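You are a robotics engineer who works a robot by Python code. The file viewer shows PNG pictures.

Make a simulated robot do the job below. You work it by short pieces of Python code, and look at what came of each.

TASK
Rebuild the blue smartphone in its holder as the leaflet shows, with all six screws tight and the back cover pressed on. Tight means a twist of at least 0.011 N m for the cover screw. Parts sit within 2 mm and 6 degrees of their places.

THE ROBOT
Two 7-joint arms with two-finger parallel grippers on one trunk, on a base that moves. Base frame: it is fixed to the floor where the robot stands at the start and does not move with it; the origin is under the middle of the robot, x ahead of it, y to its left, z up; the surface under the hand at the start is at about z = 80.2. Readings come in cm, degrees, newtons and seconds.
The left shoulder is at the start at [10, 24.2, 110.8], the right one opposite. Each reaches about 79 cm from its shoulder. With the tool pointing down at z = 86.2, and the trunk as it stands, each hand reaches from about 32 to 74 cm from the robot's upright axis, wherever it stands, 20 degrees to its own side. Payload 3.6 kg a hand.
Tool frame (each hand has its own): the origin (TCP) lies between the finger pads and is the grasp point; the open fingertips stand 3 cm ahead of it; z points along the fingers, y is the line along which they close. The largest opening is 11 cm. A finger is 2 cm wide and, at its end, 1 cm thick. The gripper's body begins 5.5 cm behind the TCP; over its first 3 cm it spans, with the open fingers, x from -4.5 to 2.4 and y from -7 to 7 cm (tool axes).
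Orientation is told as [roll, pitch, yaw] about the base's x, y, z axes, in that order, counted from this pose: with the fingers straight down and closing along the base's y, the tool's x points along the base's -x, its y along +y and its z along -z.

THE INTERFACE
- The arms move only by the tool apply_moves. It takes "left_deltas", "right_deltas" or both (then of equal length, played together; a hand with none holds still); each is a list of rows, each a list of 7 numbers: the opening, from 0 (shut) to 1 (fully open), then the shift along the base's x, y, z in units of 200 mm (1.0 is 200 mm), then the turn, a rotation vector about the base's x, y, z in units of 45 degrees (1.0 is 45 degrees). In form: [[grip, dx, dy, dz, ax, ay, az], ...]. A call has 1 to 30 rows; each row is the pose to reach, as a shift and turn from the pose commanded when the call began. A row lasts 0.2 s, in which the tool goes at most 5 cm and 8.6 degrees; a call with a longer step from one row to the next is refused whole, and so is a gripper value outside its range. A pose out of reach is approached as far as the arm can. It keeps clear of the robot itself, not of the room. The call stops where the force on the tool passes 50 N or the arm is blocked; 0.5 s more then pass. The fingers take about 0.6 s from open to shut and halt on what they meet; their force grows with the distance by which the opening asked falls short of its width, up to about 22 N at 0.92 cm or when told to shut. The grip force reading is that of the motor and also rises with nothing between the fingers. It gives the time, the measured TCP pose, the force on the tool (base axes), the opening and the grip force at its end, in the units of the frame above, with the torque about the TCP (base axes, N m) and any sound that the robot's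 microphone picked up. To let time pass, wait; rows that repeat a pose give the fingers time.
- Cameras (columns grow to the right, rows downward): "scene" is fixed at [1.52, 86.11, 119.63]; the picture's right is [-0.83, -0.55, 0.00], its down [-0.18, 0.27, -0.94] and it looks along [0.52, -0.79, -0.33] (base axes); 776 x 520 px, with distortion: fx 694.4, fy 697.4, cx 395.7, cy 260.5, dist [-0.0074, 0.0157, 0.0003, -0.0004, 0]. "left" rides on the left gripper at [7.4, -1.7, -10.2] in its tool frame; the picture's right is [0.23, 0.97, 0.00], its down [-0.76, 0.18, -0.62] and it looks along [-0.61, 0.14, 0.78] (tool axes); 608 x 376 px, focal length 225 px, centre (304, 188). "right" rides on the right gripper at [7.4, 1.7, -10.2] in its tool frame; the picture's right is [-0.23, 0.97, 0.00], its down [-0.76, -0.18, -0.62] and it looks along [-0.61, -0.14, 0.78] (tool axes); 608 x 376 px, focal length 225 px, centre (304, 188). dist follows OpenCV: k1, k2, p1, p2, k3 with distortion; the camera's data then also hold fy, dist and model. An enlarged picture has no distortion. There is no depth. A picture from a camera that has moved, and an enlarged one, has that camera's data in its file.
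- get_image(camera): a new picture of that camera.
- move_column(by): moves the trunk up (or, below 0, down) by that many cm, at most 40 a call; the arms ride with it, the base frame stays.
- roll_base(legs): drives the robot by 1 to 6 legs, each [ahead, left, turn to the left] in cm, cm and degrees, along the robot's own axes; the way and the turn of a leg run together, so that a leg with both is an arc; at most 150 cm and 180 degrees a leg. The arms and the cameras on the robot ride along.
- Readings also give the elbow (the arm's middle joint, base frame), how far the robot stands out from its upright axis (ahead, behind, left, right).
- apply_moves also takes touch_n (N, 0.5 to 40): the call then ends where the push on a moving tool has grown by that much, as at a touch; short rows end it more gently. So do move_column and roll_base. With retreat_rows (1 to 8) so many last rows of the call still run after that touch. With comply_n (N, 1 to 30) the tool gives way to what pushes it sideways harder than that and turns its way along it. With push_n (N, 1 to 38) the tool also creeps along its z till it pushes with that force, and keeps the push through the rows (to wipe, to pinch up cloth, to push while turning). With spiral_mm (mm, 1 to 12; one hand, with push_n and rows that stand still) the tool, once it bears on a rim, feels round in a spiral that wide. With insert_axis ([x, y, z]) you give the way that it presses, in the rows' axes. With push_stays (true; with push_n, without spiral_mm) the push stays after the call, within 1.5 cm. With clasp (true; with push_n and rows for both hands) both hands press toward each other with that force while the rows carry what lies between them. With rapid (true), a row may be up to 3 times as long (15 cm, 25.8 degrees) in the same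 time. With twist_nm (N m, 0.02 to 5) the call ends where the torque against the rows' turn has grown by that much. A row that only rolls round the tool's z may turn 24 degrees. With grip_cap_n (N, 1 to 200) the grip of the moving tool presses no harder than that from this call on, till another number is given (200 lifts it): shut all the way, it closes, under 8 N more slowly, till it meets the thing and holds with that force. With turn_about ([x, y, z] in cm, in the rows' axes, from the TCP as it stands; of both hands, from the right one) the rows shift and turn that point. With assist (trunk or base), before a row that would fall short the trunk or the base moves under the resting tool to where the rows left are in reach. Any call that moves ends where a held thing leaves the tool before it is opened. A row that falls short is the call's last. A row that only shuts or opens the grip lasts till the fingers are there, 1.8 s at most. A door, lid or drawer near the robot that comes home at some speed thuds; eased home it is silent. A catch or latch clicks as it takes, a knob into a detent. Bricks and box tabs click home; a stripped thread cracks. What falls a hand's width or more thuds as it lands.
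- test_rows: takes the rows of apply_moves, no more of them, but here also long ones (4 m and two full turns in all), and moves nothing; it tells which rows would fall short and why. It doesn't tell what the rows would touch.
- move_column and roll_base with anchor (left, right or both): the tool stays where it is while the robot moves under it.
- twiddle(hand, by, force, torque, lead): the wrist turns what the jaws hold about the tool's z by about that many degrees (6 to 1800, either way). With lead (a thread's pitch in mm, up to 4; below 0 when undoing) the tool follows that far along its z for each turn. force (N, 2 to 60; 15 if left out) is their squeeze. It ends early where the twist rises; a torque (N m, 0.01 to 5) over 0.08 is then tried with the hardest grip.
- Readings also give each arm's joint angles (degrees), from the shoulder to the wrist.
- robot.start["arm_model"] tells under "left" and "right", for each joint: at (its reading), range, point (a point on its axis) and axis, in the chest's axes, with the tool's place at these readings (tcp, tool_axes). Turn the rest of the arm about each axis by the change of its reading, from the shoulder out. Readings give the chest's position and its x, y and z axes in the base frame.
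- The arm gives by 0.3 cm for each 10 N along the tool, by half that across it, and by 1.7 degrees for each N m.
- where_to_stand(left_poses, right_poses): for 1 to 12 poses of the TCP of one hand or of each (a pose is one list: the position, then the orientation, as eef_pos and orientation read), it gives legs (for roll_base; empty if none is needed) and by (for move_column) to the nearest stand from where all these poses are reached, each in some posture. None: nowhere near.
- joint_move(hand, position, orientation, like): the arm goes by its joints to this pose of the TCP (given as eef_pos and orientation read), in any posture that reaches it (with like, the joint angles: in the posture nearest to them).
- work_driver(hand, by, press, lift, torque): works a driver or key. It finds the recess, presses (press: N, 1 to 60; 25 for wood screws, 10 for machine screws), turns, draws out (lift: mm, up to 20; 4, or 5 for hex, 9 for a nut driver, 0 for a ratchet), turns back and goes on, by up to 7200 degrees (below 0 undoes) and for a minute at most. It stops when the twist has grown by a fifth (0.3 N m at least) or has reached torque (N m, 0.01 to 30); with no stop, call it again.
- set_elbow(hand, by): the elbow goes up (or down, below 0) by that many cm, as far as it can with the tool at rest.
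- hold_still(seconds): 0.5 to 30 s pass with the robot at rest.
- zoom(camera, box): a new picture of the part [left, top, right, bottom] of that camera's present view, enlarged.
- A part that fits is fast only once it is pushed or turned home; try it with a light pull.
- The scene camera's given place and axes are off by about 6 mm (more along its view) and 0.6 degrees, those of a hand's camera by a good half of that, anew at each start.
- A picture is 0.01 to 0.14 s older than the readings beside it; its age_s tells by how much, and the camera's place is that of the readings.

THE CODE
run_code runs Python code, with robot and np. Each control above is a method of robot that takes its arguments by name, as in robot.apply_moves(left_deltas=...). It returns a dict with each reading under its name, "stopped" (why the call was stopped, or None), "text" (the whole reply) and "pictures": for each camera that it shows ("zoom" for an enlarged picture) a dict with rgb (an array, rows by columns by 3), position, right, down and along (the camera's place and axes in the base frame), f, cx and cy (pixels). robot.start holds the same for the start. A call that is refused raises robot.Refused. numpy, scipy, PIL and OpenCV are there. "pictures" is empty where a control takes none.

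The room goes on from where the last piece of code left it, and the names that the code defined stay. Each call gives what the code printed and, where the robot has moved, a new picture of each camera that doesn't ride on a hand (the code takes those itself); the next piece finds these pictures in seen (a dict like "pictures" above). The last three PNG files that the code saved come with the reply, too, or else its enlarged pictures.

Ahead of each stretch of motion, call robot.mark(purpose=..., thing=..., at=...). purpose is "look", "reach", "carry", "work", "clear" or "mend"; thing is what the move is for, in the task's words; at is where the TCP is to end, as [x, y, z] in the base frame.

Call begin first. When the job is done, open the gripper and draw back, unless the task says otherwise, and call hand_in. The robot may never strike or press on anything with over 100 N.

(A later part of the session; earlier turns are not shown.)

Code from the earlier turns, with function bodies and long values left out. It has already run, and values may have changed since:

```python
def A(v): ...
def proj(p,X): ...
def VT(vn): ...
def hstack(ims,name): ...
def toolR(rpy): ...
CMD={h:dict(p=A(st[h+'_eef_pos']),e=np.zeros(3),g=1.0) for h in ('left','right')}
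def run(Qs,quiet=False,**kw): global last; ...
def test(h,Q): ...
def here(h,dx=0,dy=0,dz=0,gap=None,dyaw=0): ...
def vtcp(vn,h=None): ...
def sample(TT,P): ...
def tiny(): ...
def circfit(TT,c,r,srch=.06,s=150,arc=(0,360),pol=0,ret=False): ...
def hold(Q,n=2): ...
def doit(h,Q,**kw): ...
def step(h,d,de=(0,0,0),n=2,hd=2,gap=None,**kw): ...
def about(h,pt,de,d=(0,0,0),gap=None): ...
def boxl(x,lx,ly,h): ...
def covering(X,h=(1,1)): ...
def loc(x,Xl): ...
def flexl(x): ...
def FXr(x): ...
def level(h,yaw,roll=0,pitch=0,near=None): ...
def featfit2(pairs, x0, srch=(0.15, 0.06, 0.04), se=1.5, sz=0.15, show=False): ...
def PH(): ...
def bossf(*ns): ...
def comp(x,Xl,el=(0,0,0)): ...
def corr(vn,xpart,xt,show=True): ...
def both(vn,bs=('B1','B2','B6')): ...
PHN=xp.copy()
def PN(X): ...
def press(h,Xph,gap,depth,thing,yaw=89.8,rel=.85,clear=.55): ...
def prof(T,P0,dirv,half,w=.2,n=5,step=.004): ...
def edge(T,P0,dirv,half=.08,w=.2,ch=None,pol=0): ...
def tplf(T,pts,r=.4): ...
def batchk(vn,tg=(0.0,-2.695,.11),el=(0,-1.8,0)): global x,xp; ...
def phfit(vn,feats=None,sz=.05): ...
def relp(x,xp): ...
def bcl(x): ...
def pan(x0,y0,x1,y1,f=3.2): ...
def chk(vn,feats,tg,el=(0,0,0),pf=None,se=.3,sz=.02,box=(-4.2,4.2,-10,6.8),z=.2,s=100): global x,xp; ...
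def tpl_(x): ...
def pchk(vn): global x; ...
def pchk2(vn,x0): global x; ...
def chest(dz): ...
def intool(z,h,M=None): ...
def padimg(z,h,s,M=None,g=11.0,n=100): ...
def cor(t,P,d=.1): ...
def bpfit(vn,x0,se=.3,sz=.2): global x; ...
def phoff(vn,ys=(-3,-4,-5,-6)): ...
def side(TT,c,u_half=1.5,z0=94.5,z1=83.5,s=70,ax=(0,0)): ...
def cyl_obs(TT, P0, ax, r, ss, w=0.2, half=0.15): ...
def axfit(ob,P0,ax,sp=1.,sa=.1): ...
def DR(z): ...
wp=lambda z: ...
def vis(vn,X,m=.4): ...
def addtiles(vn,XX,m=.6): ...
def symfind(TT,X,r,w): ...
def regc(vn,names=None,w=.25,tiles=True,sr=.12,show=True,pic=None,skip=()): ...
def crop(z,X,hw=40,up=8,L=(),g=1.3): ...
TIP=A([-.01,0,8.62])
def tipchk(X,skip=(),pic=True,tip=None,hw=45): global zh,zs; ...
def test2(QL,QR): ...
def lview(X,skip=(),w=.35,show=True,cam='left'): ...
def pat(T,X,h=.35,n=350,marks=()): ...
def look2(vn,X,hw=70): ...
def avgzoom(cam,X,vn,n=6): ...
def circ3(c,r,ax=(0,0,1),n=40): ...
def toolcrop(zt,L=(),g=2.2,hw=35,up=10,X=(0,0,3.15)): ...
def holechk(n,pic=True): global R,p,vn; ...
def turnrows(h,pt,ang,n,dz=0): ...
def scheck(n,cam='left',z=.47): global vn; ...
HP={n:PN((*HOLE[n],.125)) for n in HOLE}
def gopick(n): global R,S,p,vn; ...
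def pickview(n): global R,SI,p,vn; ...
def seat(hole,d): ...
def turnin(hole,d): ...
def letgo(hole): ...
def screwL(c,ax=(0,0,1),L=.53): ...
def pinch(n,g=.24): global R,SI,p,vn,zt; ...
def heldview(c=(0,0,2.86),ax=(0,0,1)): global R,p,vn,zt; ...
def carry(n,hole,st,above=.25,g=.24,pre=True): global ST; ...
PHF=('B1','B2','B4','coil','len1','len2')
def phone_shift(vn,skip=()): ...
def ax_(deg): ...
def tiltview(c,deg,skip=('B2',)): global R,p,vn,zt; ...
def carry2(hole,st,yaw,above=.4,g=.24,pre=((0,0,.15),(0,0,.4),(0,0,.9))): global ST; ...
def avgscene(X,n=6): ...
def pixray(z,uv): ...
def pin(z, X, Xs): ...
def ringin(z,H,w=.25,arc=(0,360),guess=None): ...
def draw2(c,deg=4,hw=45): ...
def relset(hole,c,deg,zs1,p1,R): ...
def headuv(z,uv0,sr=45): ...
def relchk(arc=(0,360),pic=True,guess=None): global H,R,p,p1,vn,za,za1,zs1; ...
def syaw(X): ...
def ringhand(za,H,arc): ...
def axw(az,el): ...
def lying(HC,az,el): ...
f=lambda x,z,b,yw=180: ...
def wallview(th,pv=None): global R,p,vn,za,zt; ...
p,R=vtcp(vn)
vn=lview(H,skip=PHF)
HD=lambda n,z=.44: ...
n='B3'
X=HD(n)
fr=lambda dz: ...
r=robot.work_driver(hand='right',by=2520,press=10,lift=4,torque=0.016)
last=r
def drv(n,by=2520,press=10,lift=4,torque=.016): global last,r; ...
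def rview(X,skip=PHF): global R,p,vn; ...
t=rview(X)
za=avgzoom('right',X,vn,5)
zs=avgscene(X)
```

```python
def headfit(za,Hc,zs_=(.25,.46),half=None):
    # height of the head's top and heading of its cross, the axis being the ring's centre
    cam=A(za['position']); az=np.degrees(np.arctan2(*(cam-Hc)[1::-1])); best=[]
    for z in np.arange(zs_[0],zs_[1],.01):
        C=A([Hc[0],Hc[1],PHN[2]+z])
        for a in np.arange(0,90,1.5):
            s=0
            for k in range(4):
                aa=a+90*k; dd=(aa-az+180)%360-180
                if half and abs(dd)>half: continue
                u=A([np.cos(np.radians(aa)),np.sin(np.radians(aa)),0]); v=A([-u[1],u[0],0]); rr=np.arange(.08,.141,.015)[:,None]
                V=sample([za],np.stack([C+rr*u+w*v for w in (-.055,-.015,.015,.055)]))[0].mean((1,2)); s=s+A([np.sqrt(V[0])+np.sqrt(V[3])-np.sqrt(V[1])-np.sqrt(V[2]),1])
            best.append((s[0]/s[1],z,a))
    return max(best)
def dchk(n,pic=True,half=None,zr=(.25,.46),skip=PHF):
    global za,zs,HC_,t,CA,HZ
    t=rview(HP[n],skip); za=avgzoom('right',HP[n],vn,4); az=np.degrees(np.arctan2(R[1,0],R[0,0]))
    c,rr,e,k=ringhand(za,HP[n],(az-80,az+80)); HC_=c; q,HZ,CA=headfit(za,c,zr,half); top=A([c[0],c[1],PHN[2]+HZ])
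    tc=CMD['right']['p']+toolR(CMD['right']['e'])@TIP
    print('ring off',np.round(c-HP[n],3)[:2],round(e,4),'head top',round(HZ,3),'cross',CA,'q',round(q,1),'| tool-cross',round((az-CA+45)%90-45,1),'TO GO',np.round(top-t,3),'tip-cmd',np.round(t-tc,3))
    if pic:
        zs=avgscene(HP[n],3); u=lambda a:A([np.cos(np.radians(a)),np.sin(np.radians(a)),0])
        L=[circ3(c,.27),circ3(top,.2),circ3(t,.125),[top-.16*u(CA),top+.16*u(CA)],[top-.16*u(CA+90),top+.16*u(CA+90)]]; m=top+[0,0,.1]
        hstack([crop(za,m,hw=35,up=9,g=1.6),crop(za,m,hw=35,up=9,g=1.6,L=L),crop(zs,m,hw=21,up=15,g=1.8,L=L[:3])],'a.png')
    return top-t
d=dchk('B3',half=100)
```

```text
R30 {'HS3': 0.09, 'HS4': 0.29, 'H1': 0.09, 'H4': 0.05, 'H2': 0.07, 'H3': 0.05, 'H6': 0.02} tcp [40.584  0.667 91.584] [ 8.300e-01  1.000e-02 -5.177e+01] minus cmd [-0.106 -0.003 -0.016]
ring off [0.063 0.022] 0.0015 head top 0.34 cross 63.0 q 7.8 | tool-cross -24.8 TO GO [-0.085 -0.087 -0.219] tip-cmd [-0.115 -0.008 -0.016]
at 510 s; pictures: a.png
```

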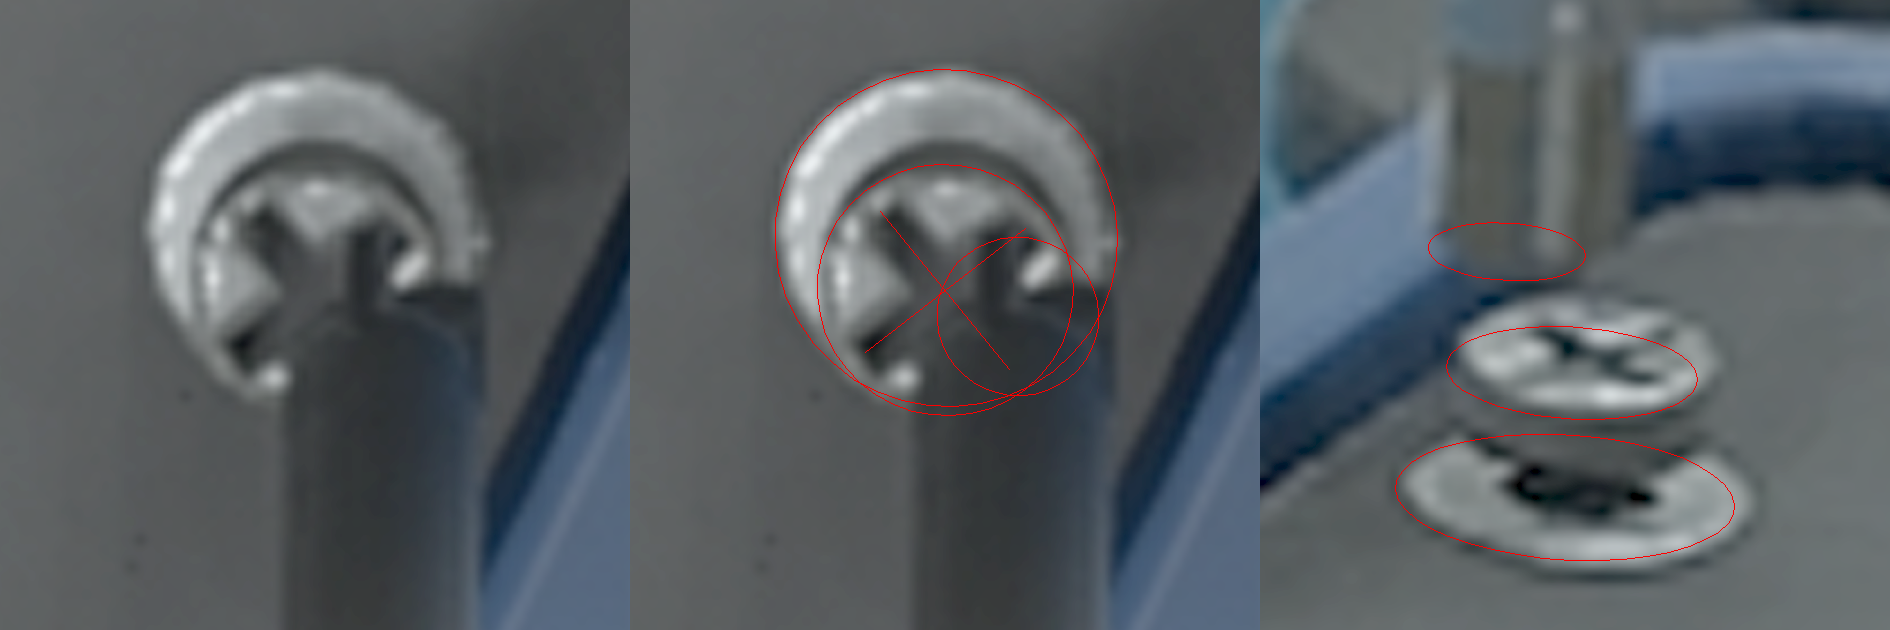

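```python
e=CMD['right']['e']; de=A([0,-.15,-27.])-e; dd=A([d[0],d[1],-.05])
Q=A([about('right',TIP,de*k,dd*k) for k in (.2,.5,.8,1,1,1)]); doit('right',Q)
d=dchk('B3',half=100)
```

```text
t 510.9 stop=None | right p[40.79, 0.65, 91.42] o[0.0, -0.1, -27.4] F[-0.3, -0.6, -0.7] gap 1.3 gf 22.2 right joints allow a turn about the tool's z of: [300.0, -80.0]
R31 {'HS3': 0.07, 'HS4': 0.24, 'H1': 0.08, 'H4': 0.06, 'H2': 0.05, 'H3': 0.03, 'H6': 0.01} tcp [40.585  0.616 91.499] [  0.03  -0.   -27.44] minus cmd [-0.103 -0.058 -0.052]
ring off [0.059 0.014] 0.002 head top 0.36 cross 63.0 q 5.5 | tool-cross -0.4 TO GO [ 0.001  0.03  -0.113] tip-cmd [-0.121 -0.045 -0.052]
at 511 s; pictures: scene, a.png
```

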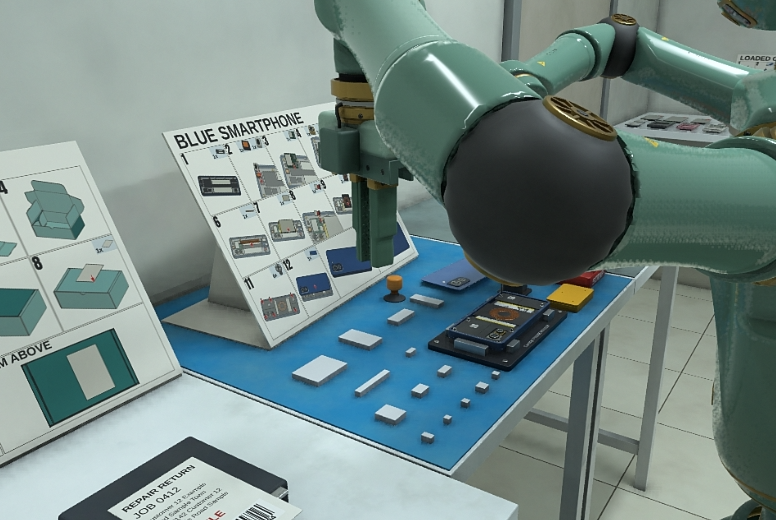

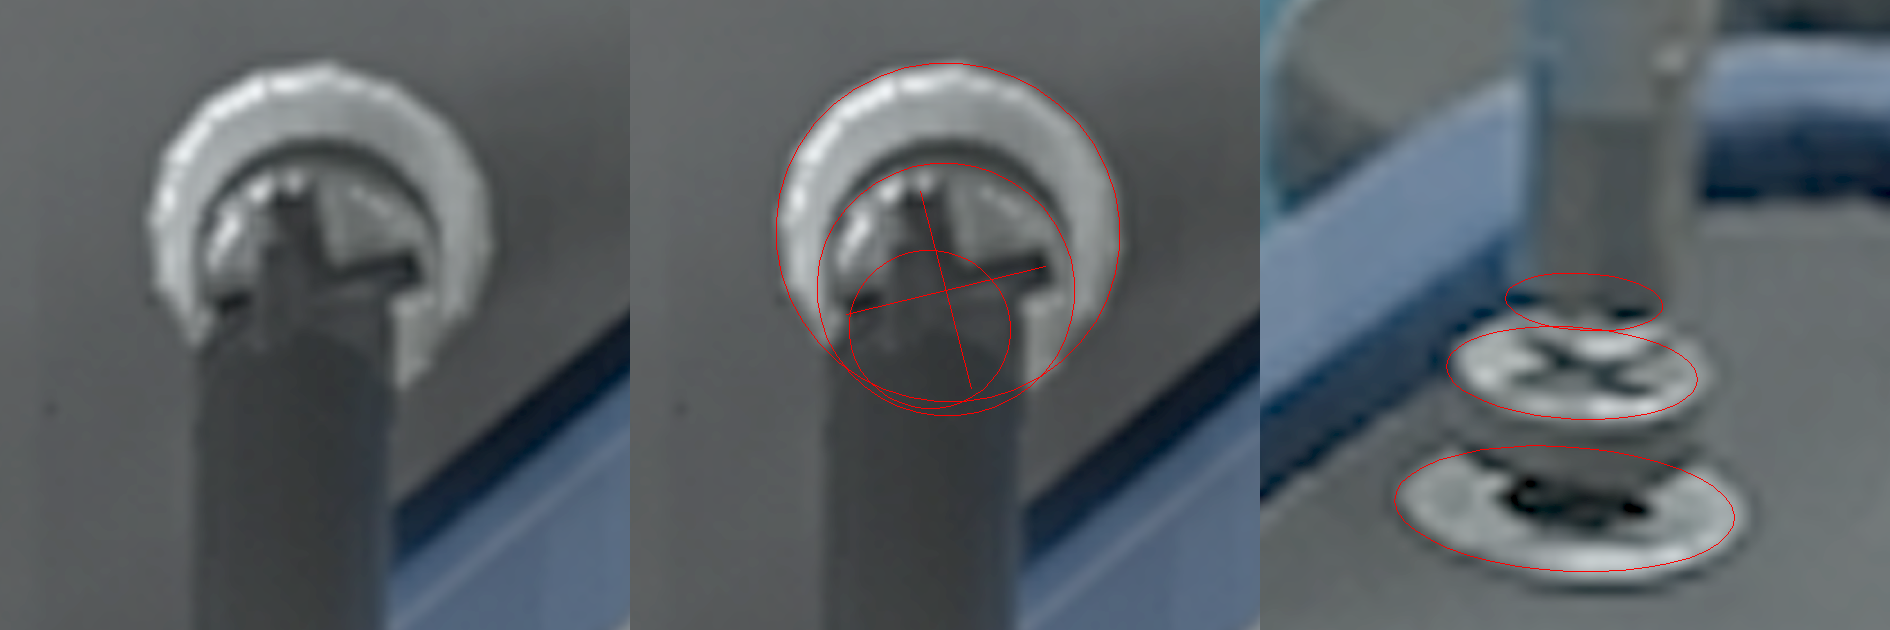

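```python
robot.mark(purpose='work',thing='screw',at=[40.6,.64,91.25])
run({'right':A([here('right',.012,.025,-.05),here('right',.012,.025,-.17),here('right',.012,.025,-.3)]+[here('right',.012,.025,-.36)]*4)}); print(last['right_mean force'],last.get('heard'))
d=dchk('B3',half=100,zr=(.36,.365))
```

```text
t 512.4 stop=None | right p[40.78, 0.72, 91.15] o[-0.2, 0.1, -27.5] F[0.2, 0.8, 1.7] gap 1.3 gf 22.1 right joints allow a turn about the tool's z of: [290.0, -80.0]
[-0.01, -0.06, 2.21] None
R32 {'HS3': 0.07, 'HS4': 0.21, 'H1': 0.09, 'H4': 0.08, 'H2': 0.05, 'H3': 0.0, 'H6': 0.03} tcp [40.618  0.689 91.204] [-1.000e-01 -2.000e-02 -2.757e+01] minus cmd [-0.082 -0.01   0.013]
ring off [0.055 0.017] 0.0021 head top 0.36 cross 64.5 q 2.8 | tool-cross -2.1 TO GO [-0.028 -0.023  0.182] tip-cmd [-0.107 -0.014  0.013]
at 512 s; pictures: scene, a.png
```

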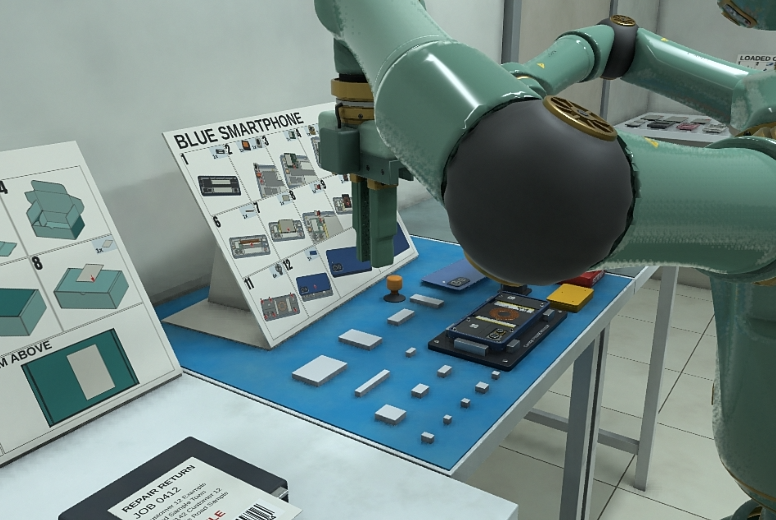

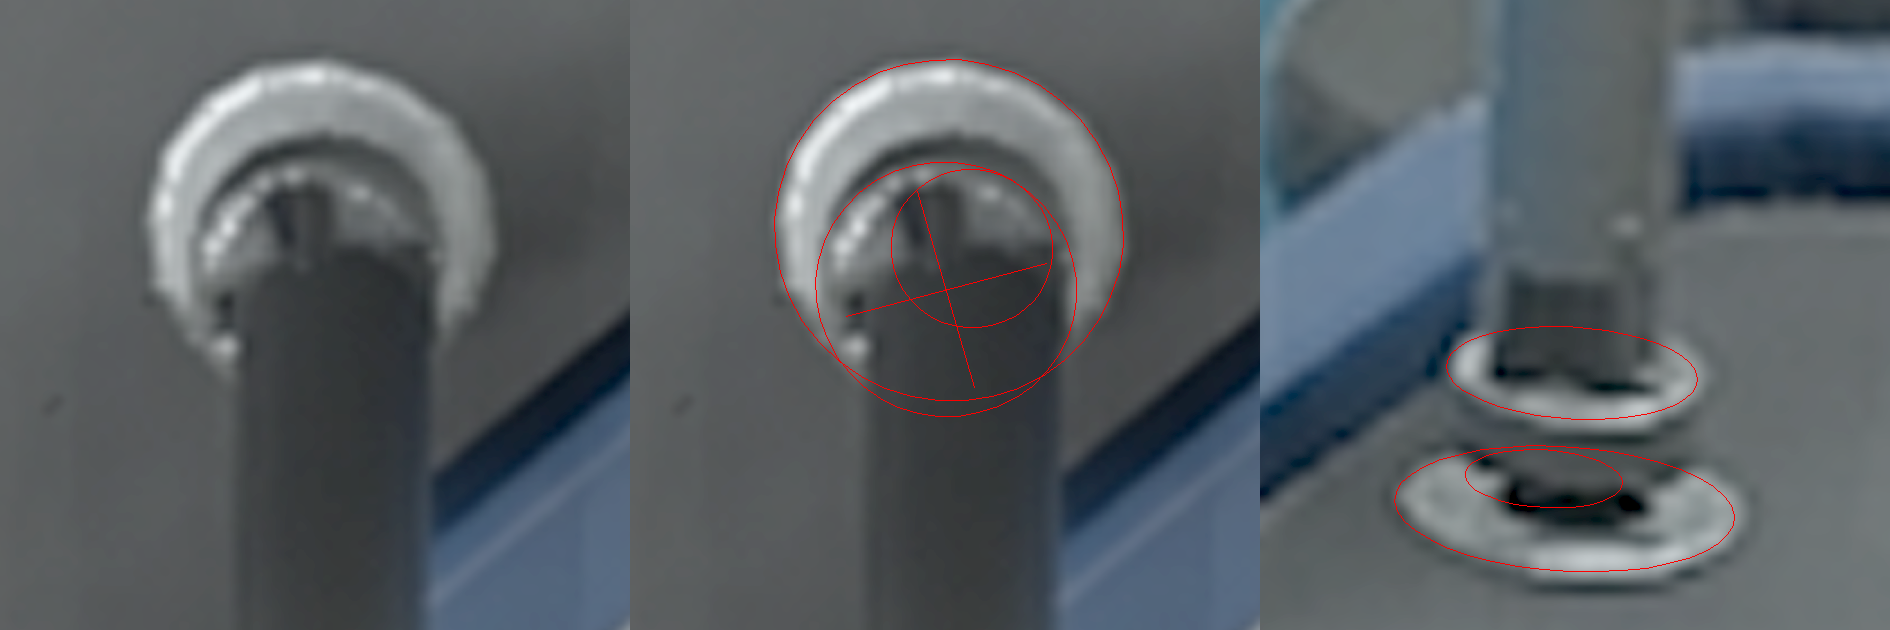

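```python
def stroke(ang,dz0=-.14,n=None,pitch=.04):
    n=n or int(np.ceil(abs(ang)/22.5))+1
    Q=turnrows('right',TIP,ang,n,dz=ang/360*pitch); Q[:,2]+=dz0
    return np.concatenate([[here('right',0,0,dz0)],Q,Q[-1:],Q[-1:]]) if dz0 else hold(Q,2)
Q=stroke(-270); t_=test('right',Q); print(t_,np.abs(np.diff(Q[:,5])).max())
if 'every row' in t_:
    run({'right':Q},rapid=True); print(last['right_mean force'],last['right_ft_torque'],last.get('heard'),last['right_joint angles'])
    d=dchk('B3',half=100,zr=(.33,.335))
```

```text
every row is in reach 22.5
t 515.7 stop=None | right p[40.73, 0.86, 91.07] o[0.0, 0.2, 63.1] F[0.3, -1.3, 4.3] gap 1.3 gf 22.0 right joints allow a turn about the tool's z of: [20.0, -350.0]
[0.05, -1.69, 4.58] [-0.16, 0.03, -0.01] None [109.0, 11.8, -85.2, 101.9, -125.1, 116.5, 168.2]
R33 {'HS3': 0.03} tcp [40.661  0.851 90.996] [-5.000e-02  2.300e-01  6.302e+01] minus cmd [-0.053  0.195 -0.025]
ring off [ 0.041 -0.001] 0.0019 head top 0.33 cross 72.0 q 6.1 | tool-cross -9.0 TO GO [-0.077 -0.195  0.36 ] tip-cmd [-0.072  0.14  -0.025]
at 516 s; pictures: scene, a.png
```

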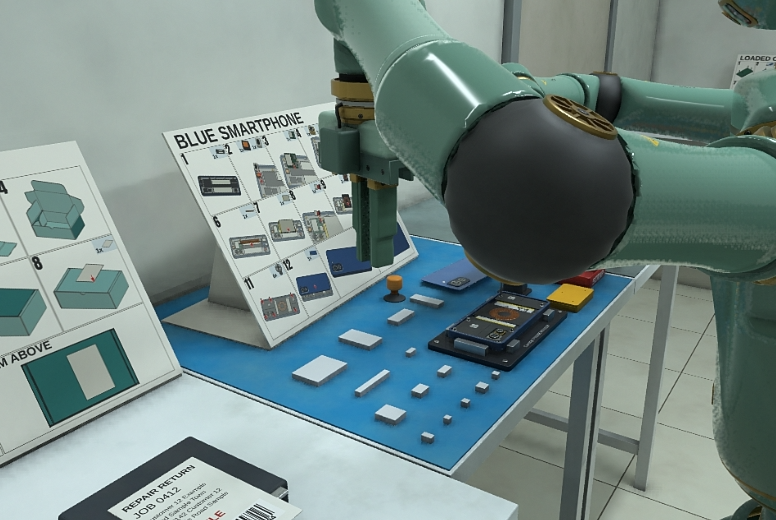

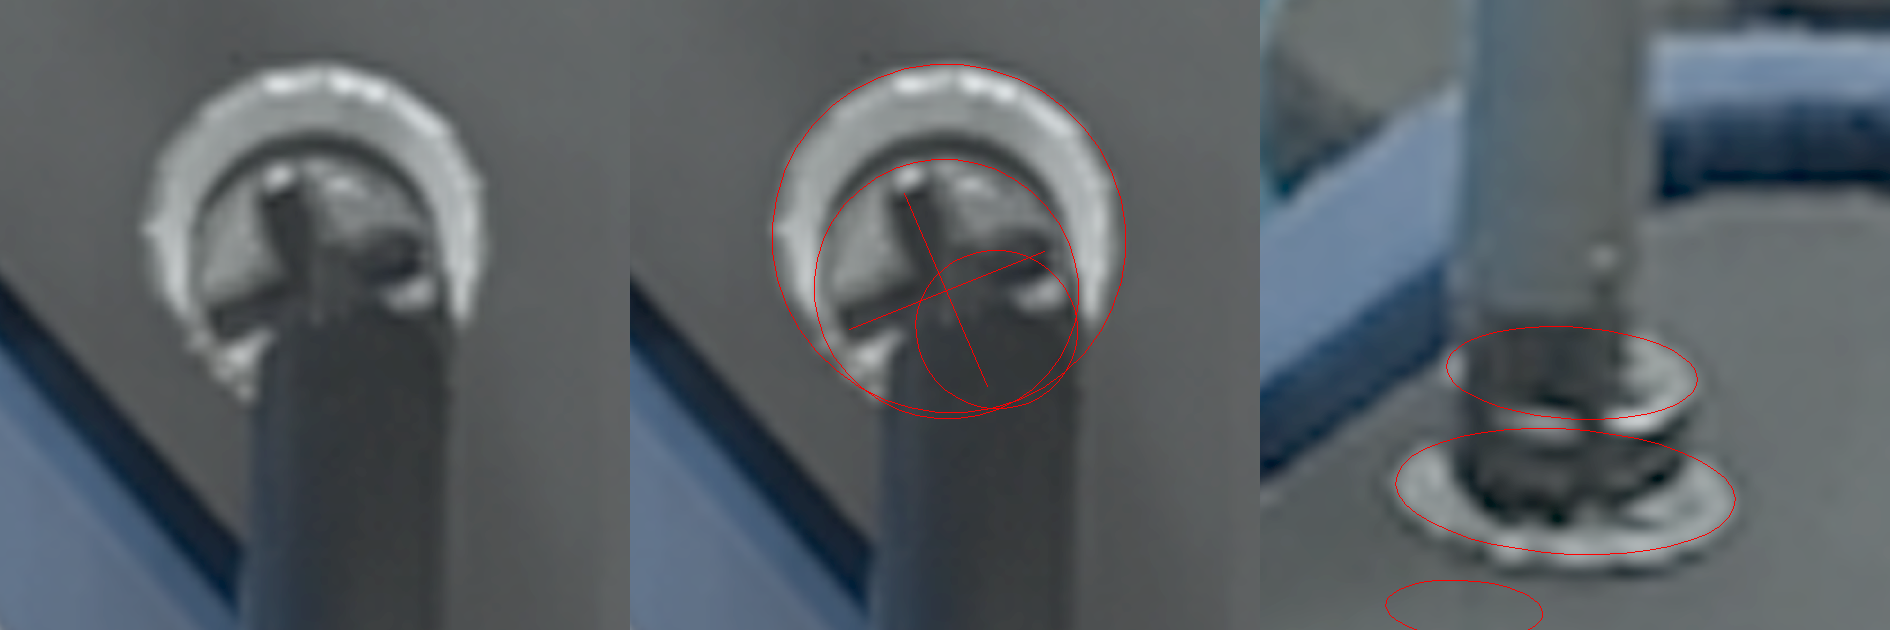

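```python
r=robot.get_image(camera='right'); print([k for k in r]); print(r['text'][:600])
T=[]
if 'right_ft_torque' in r:
    for i in range(12): T.append(robot.get_image(camera='right')['right_ft_torque'])
    print(A(T).T)
tiny()
```

```text
['stopped', 'text', 'taken', 'pictures']
taken
at 516 s; pictures: n.png
```

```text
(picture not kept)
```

```python
def rewind(yaw,up=.55,down=.12,dxy=(0,0)):
    ang=yaw-CMD['right']['e'][2]; n=int(np.ceil(abs(ang)/23.5))+1
    Q=turnrows('right',TIP,ang,n); u=np.linspace(0,1,n); Q[:,2]+=up-down*np.clip((u-.7)/.3,0,1); Q[:,0]+=dxy[0]*u; Q[:,1]+=dxy[1]*u
    return np.concatenate([[here('right',0,0,up*.6),here('right',0,0,up)],Q,Q[-1:]])
Q=rewind(-18); t_=test('right',Q); print(t_)
if 'every row' in t_:
    run({'right':Q},rapid=True); d=dchk('B3',half=100)
```

```text
every row is in reach
t 519.1 stop=None | right p[40.56, 0.79, 91.24] o[-0.1, -0.5, -18.3] F[-0.3, 1.0, 0.6] gap 1.3 gf 21.8 right joints allow a turn about the tool's z of: [300.0, -70.0]
R34 {'HS1': 0.03, 'HS3': 0.03, 'HS4': 0.29, 'H1': 0.04, 'H4': 0.05, 'H2': 0.04, 'H3': 0.04, 'H6': 0.05} tcp [40.515  0.718 91.324] [  0.03  -0.47 -18.53] minus cmd [-0.183  0.023 -0.127]
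ring off [0.041 0.032] 0.002 head top 0.25 cross 75.0 q 3.1 | tool-cross -3.5 TO GO [-0.012 -0.034 -0.048] tip-cmd [-0.137  0.011 -0.127]
at 519 s; pictures: scene, a.png
```

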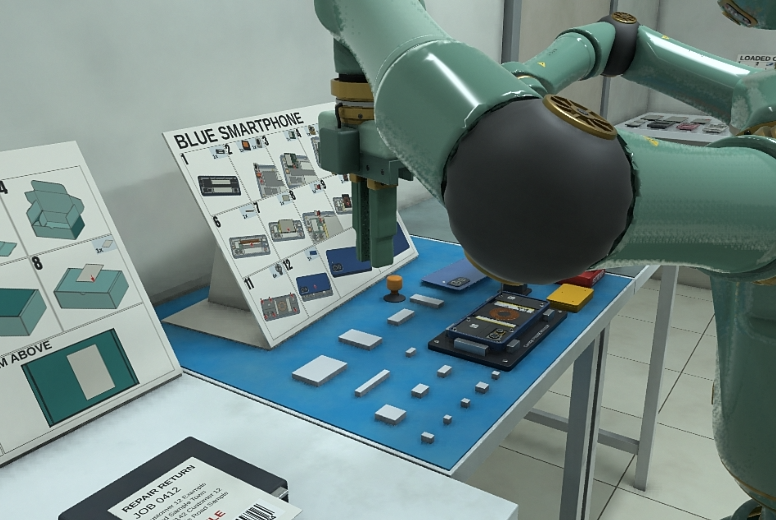

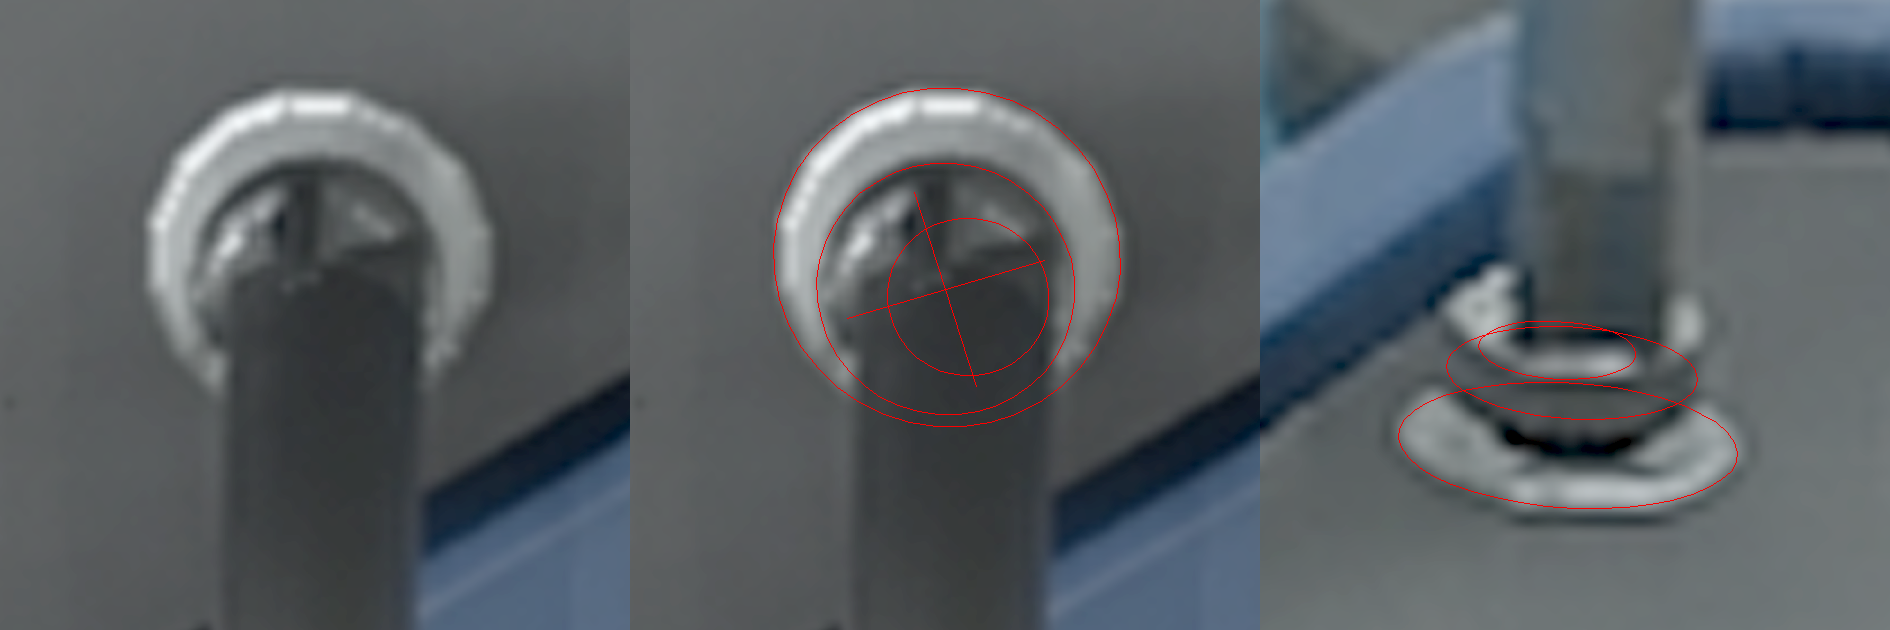

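```python
def stroke(ang,dz0=-.4,pitch=.04,ff=(0,0),d0=(0,0),rate=22.5):
    n=int(np.ceil(abs(ang)/rate))+1
    Q=turnrows('right',TIP,ang,n,dz=ang/360*pitch); u=(Q[:,5]-CMD['right']['e'][2])/ang; Q[:,2]+=dz0; Q[:,0]+=d0[0]+ff[0]*u; Q[:,1]+=d0[1]+ff[1]*u
    pre=[here('right',d0[0],d0[1],dz0*k) for k in ((.5,1) if dz0<-.25 else (1,))] if dz0 else []
    return np.concatenate([A(pre).reshape(-1,7),Q,Q[-1:],Q[-1:]])
def sview(n,name='a.png'):
    # head height from the scene picture, against the ring
    Hn=HP[n]; z=avgscene(Hn,6); az=syaw(Hn); c,rr,e,k=circfit([z],Hn+RO.get(n,0),.27,srch=.07,pol=-1,arc=(az-115,az+115)); RO[n]=c-Hn
    ims=[crop(z,c+[0,0,.15],hw=21,up=15,g=1.8)]+[crop(z,c+[0,0,.15],hw=21,up=15,g=1.8,L=[circ3(c,.27),circ3(c+[0,0,.13],.2),circ3(c+[0,0,.0],.2)])]
    return ims
RO={}
print(last['right_elbow'])
Q=stroke(-300,dz0=-.33,ff=(-.02,-.12),d0=(0,-.02)); t_=test('right',Q); print(t_)
if 'every row' in t_:
    run({'right':Q},rapid=True); print(last['right_mean force'],last['right_ft_torque'],last.get('heard'),last['right_elbow'])
    vn=lview(HP[n],skip=PHF,cam='right',w=.55); za=avgzoom('right',HP[n],vn,3)
    hstack(sview('B3')+[crop(za,HP[n]+[0,0,.3],hw=35,up=9,g=1.6)],'a.png')
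```

```text
[36.05, -27.05, 116.34]
every row is in reach
t 523.0 stop=None | right p[40.62, 0.47, 91.01] o[0.0, 0.0, 41.3] F[-0.2, -1.0, 3.2] gap 1.3 gf 21.7 right joints allow a turn about the tool's z of: [0.0, -360.0]
[0.29, -1.77, 3.14] [-0.06, -0.01, 0.02] None [37.95, -26.61, 100.84]
R35 {'HS2': 0.04, 'HS3': 0.01} tcp [40.514  0.555 91.074] [ 3.000e-02 -5.000e-02  4.143e+01] minus cmd [-0.171  0.032 -0.013]
at 523 s; pictures: scene, a.png
```

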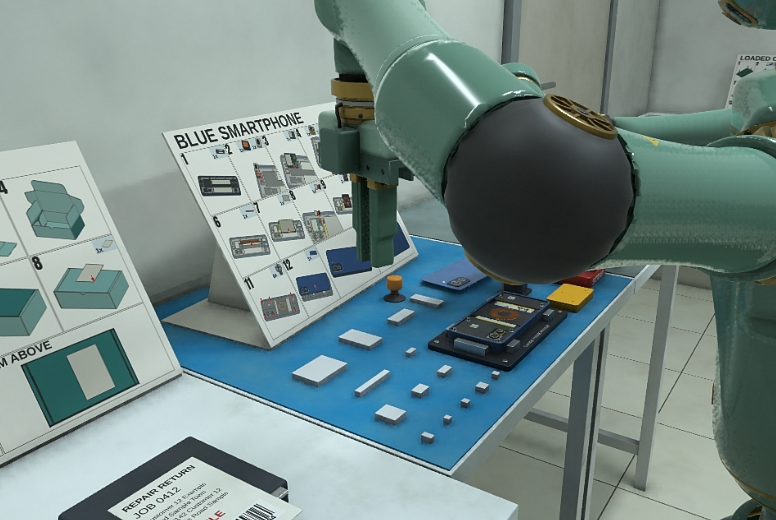

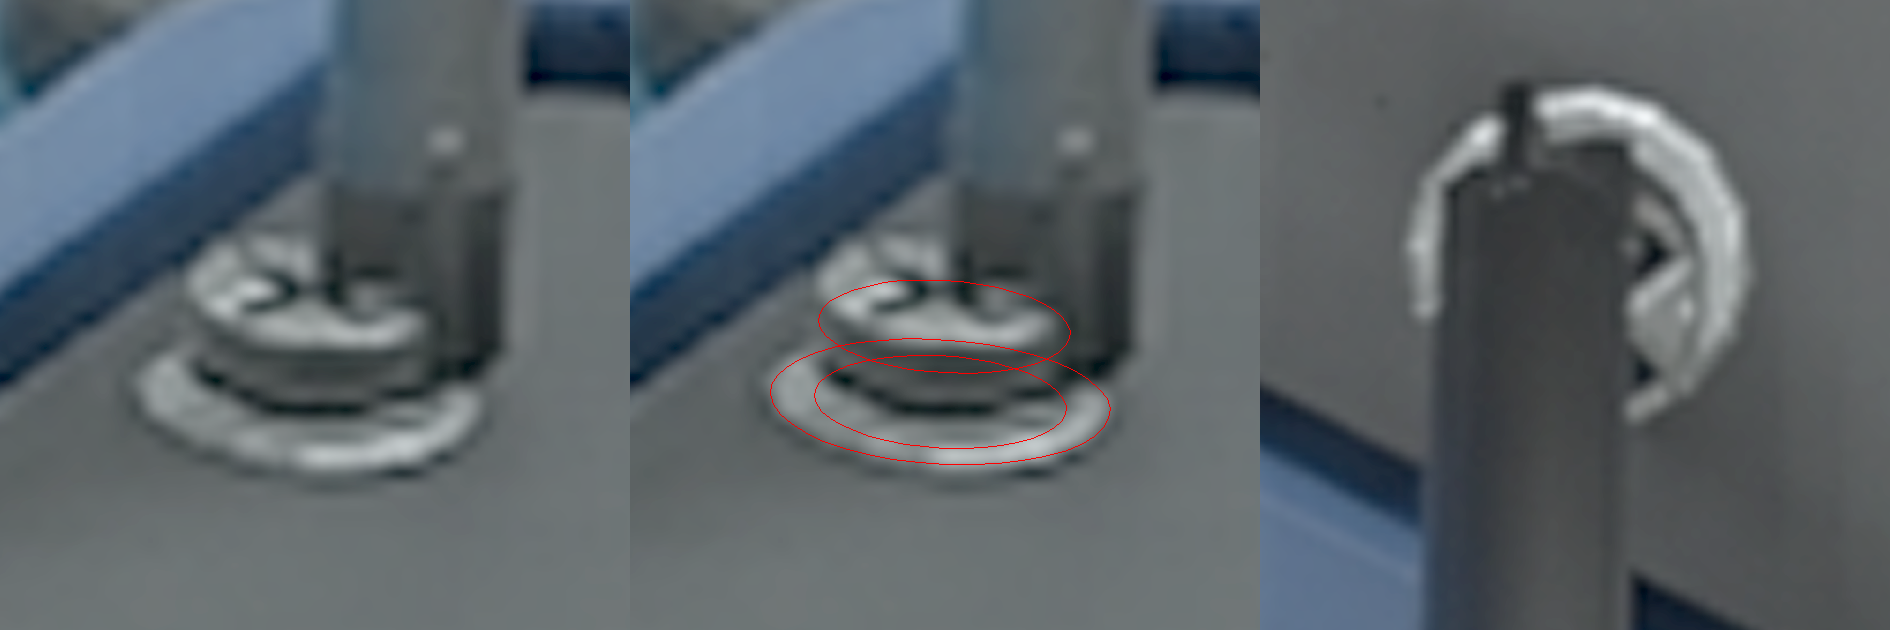

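```python
Q=rewind(-25,up=.65,down=0,dxy=(.02,.12)); t_=test('right',Q); print(t_)
if 'every row' in t_:
    run({'right':Q},rapid=True); print(last['right_elbow'],last['right_joint angles']); d=dchk('B3',half=100,zr=(.3,.305))
```

```text
every row is in reach
t 526.9 stop=None | right p[40.7, 0.76, 91.63] o[-0.1, -0.2, -25.4] F[-0.5, -0.1, 0.2] gap 1.3 gf 21.1 right joints allow a turn about the tool's z of: [300.0, -70.0]
[36.61, -27.53, 114.55] [123.6, 11.5, -99.7, 102.2, -104.1, 97.0, -96.2]
R36 {'HS3': 0.05, 'HS4': 0.19, 'H1': 0.09, 'H4': 0.1, 'H2': 0.04, 'H3': 0.02, 'H6': 0.03} tcp [40.632  0.74  91.665] [ -0.15  -0.22 -25.4 ] minus cmd [-0.067  0.061 -0.073]
ring off [0.043 0.025] 0.0019 head top 0.3 cross 66.0 q 7.9 | tool-cross -1.4 TO GO [-0.079 -0.046 -0.339] tip-cmd [-0.068  0.037 -0.073]
at 527 s; pictures: scene, a.png
```

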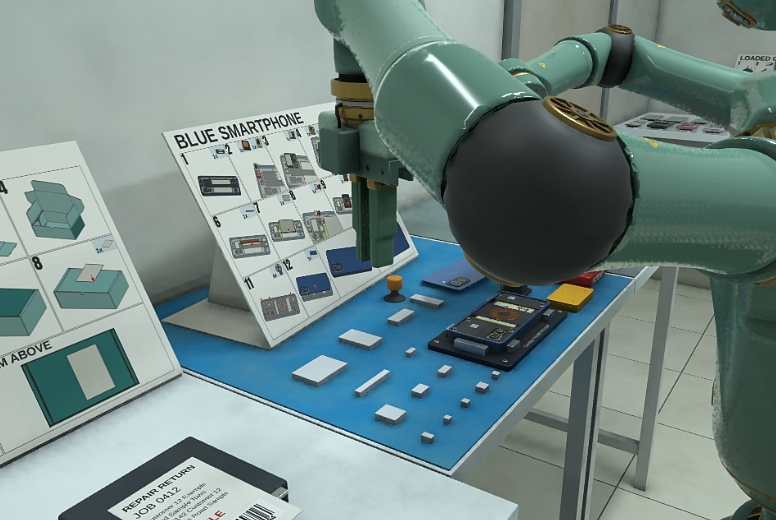

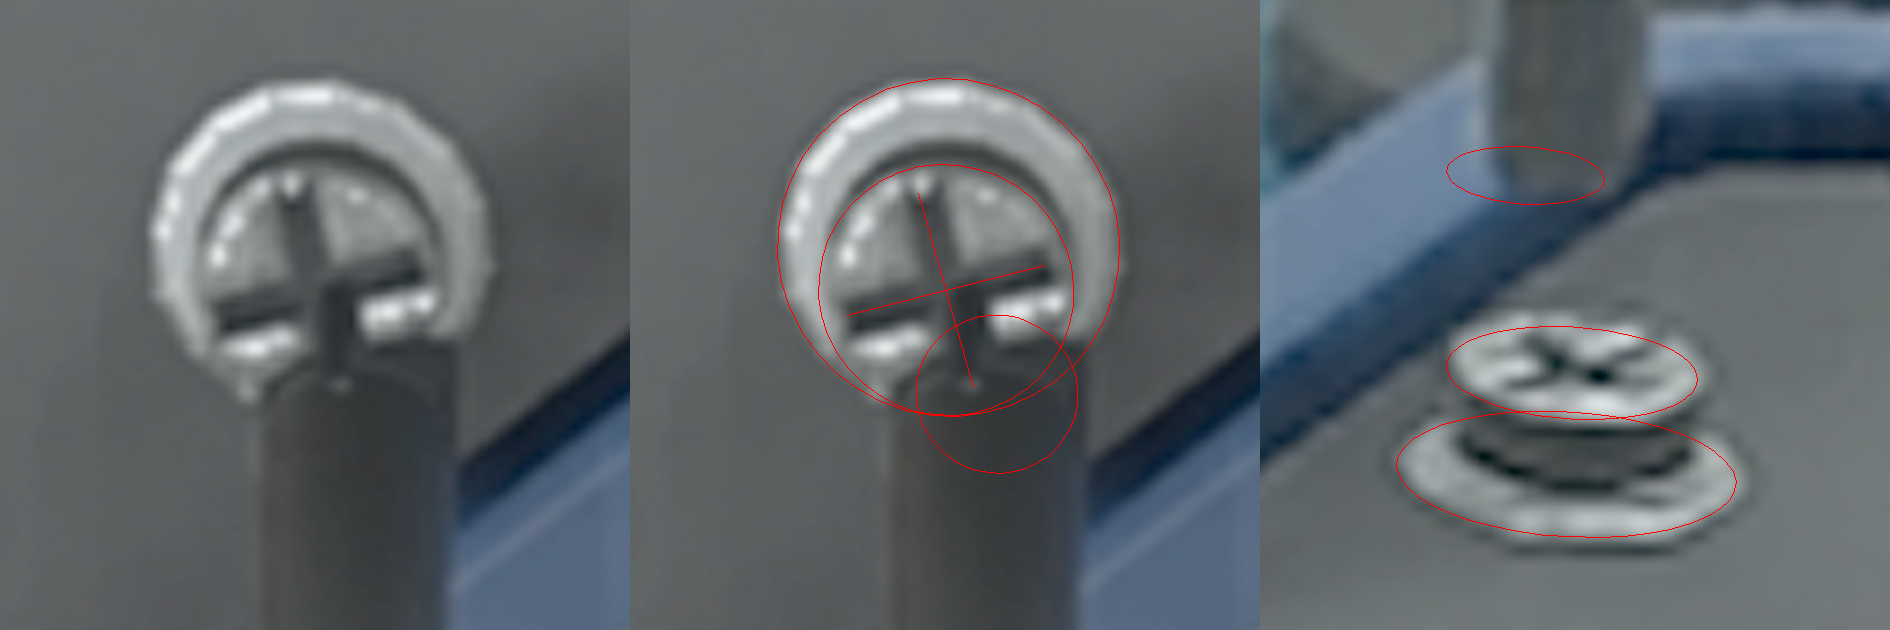

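```python
def tipcrop(vn_,tip=None,hw=30,up=6):
    tip=TIP if tip is None else A(tip); p_,R_=vtcp(vn_); Xw=p_+R_@tip; best=None
    for z in VT(vn_):
        uv=proj(z,Xw); hgt,wid=z['rgb'].shape[:2]; m=min(uv[0],uv[1],wid-uv[0],hgt-uv[1])
        if best is None or m>best[0]: best=(m,z)
    L=[[p_+R_@(tip+v) for v in ([-.125,0,0],[.125,0,0],[.125,0,-.3])],[p_+R_@(tip+v) for v in ([0,-.125,0],[0,.125,0],[0,.125,-.3])]]
    return crop(best[1],Xw,hw=hw,up=up,g=2.2,L=L)
hstack([tipcrop(v) for v in ('R26','R29','R31','R35','R36')],'a.png')
```

```text
at 527 s; pictures: a.png
```

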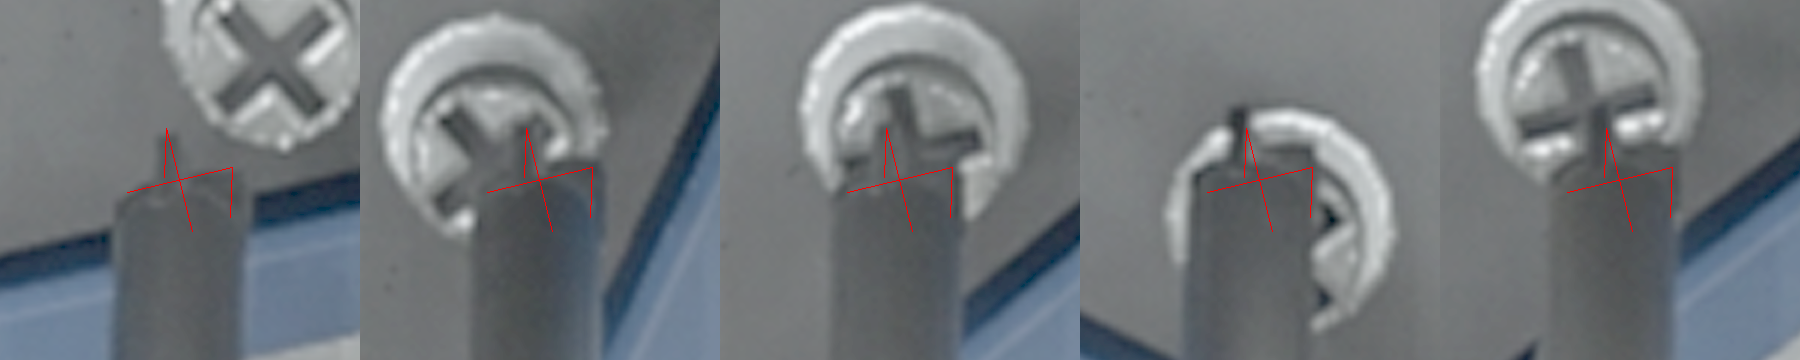

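```python
TIP=A([.04,0,8.62])
Q=stroke(-265,dz0=-.58,d0=(.0,-.04),rate=19); t_=test('right',Q); print(t_)
if 'every row' in t_:
    run({'right':Q},rapid=True); print(last['right_mean force'],last['right_ft_torque'],last.get('heard'),last['right_elbow'])
    vn=lview(HP[n],skip=PHF,cam='right',w=.55); za=avgzoom('right',HP[n],vn,3)
    hstack(sview('B3')+[tipcrop(vn,hw=35,up=9)],'a.png')
```

```text
every row is in reach
t 530.7 stop=None | right p[40.69, 0.78, 91.06] o[-0.2, 0.2, 69.8] F[1.1, -0.7, 2.8] gap 1.3 gf 22.2 right joints allow a turn about the tool's z of: [30.0, -340.0]
[0.3, -1.51, 2.55] [-0.1, -0.03, -0.01] None [38.04, -27.42, 103.09]
R37 {'HS3': 0.02, 'HS4': 0.0} tcp [40.567  0.81  91.083] [-0.2   0.2  69.79] minus cmd [-0.123  0.148 -0.045]
at 531 s; pictures: scene, a.png
```

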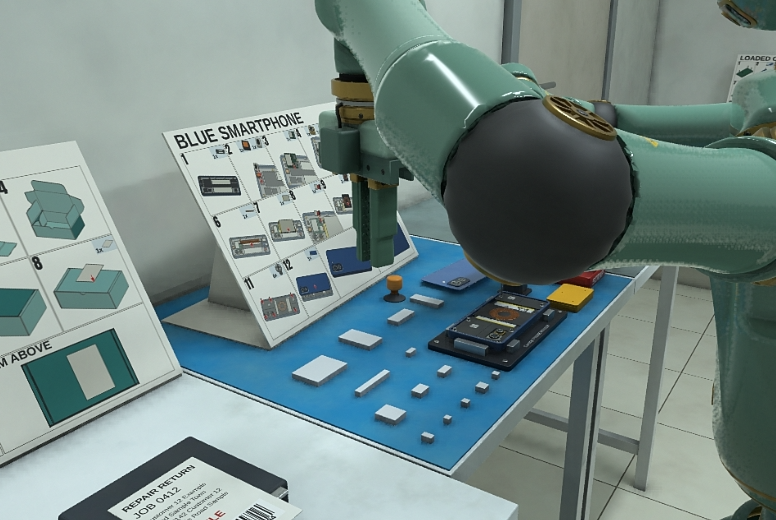

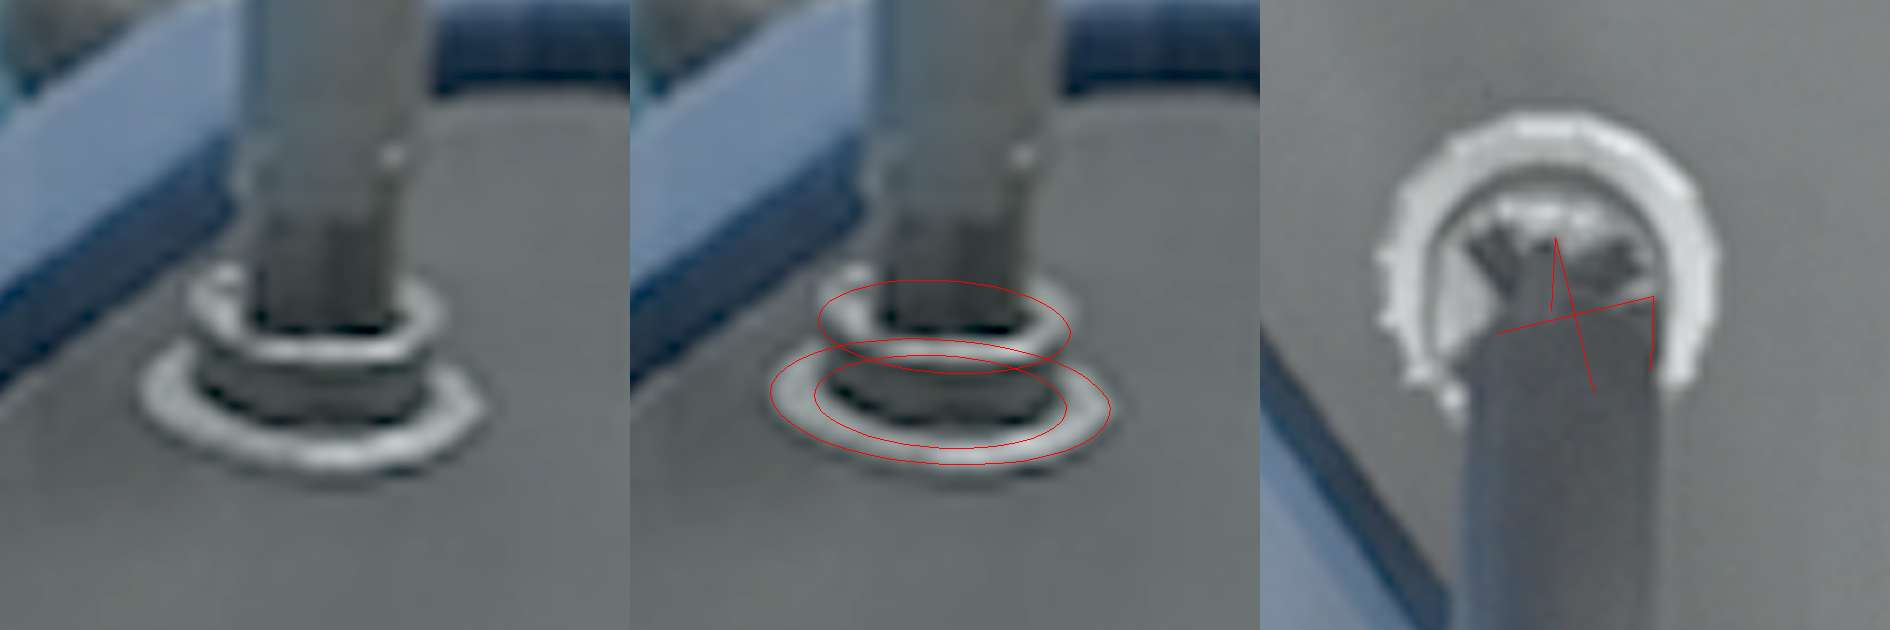

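```python
Q=rewind(3,up=.6,down=0,dxy=(0,0)); t_=test('right',Q); print(t_)
if 'every row' in t_:
    run({'right':Q},rapid=True); print(last['right_elbow'],last['right_force']); d=dchk('B3',half=100,zr=(.28,.285))
```

```text
every row is in reach
t 534.5 stop=None | right p[40.7, 0.76, 91.59] o[0.1, -0.1, 2.6] F[-0.2, 1.6, -0.3] gap 1.3 gf 21.7 right joints allow a turn about the tool's z of: [330.0, -50.0]
[36.59, -27.59, 115.2] [-0.2, 1.6, -0.3]
R38 {'HS1': 0.04, 'HS3': 0.03, 'H1': 0.06, 'H2': 0.02, 'H3': 0.02, 'H6': 0.04} tcp [40.526  0.672 91.62 ] [ 0.06 -0.21  2.57] minus cmd [-0.175  0.025 -0.108]
ring off [0.032 0.035] 0.0021 head top 0.28 cross 4.5 q 6.0 | tool-cross -1.9 TO GO [ 0.054 -0.016 -0.314] tip-cmd [-0.167  0.035 -0.108]
at 535 s; pictures: scene, a.png
```

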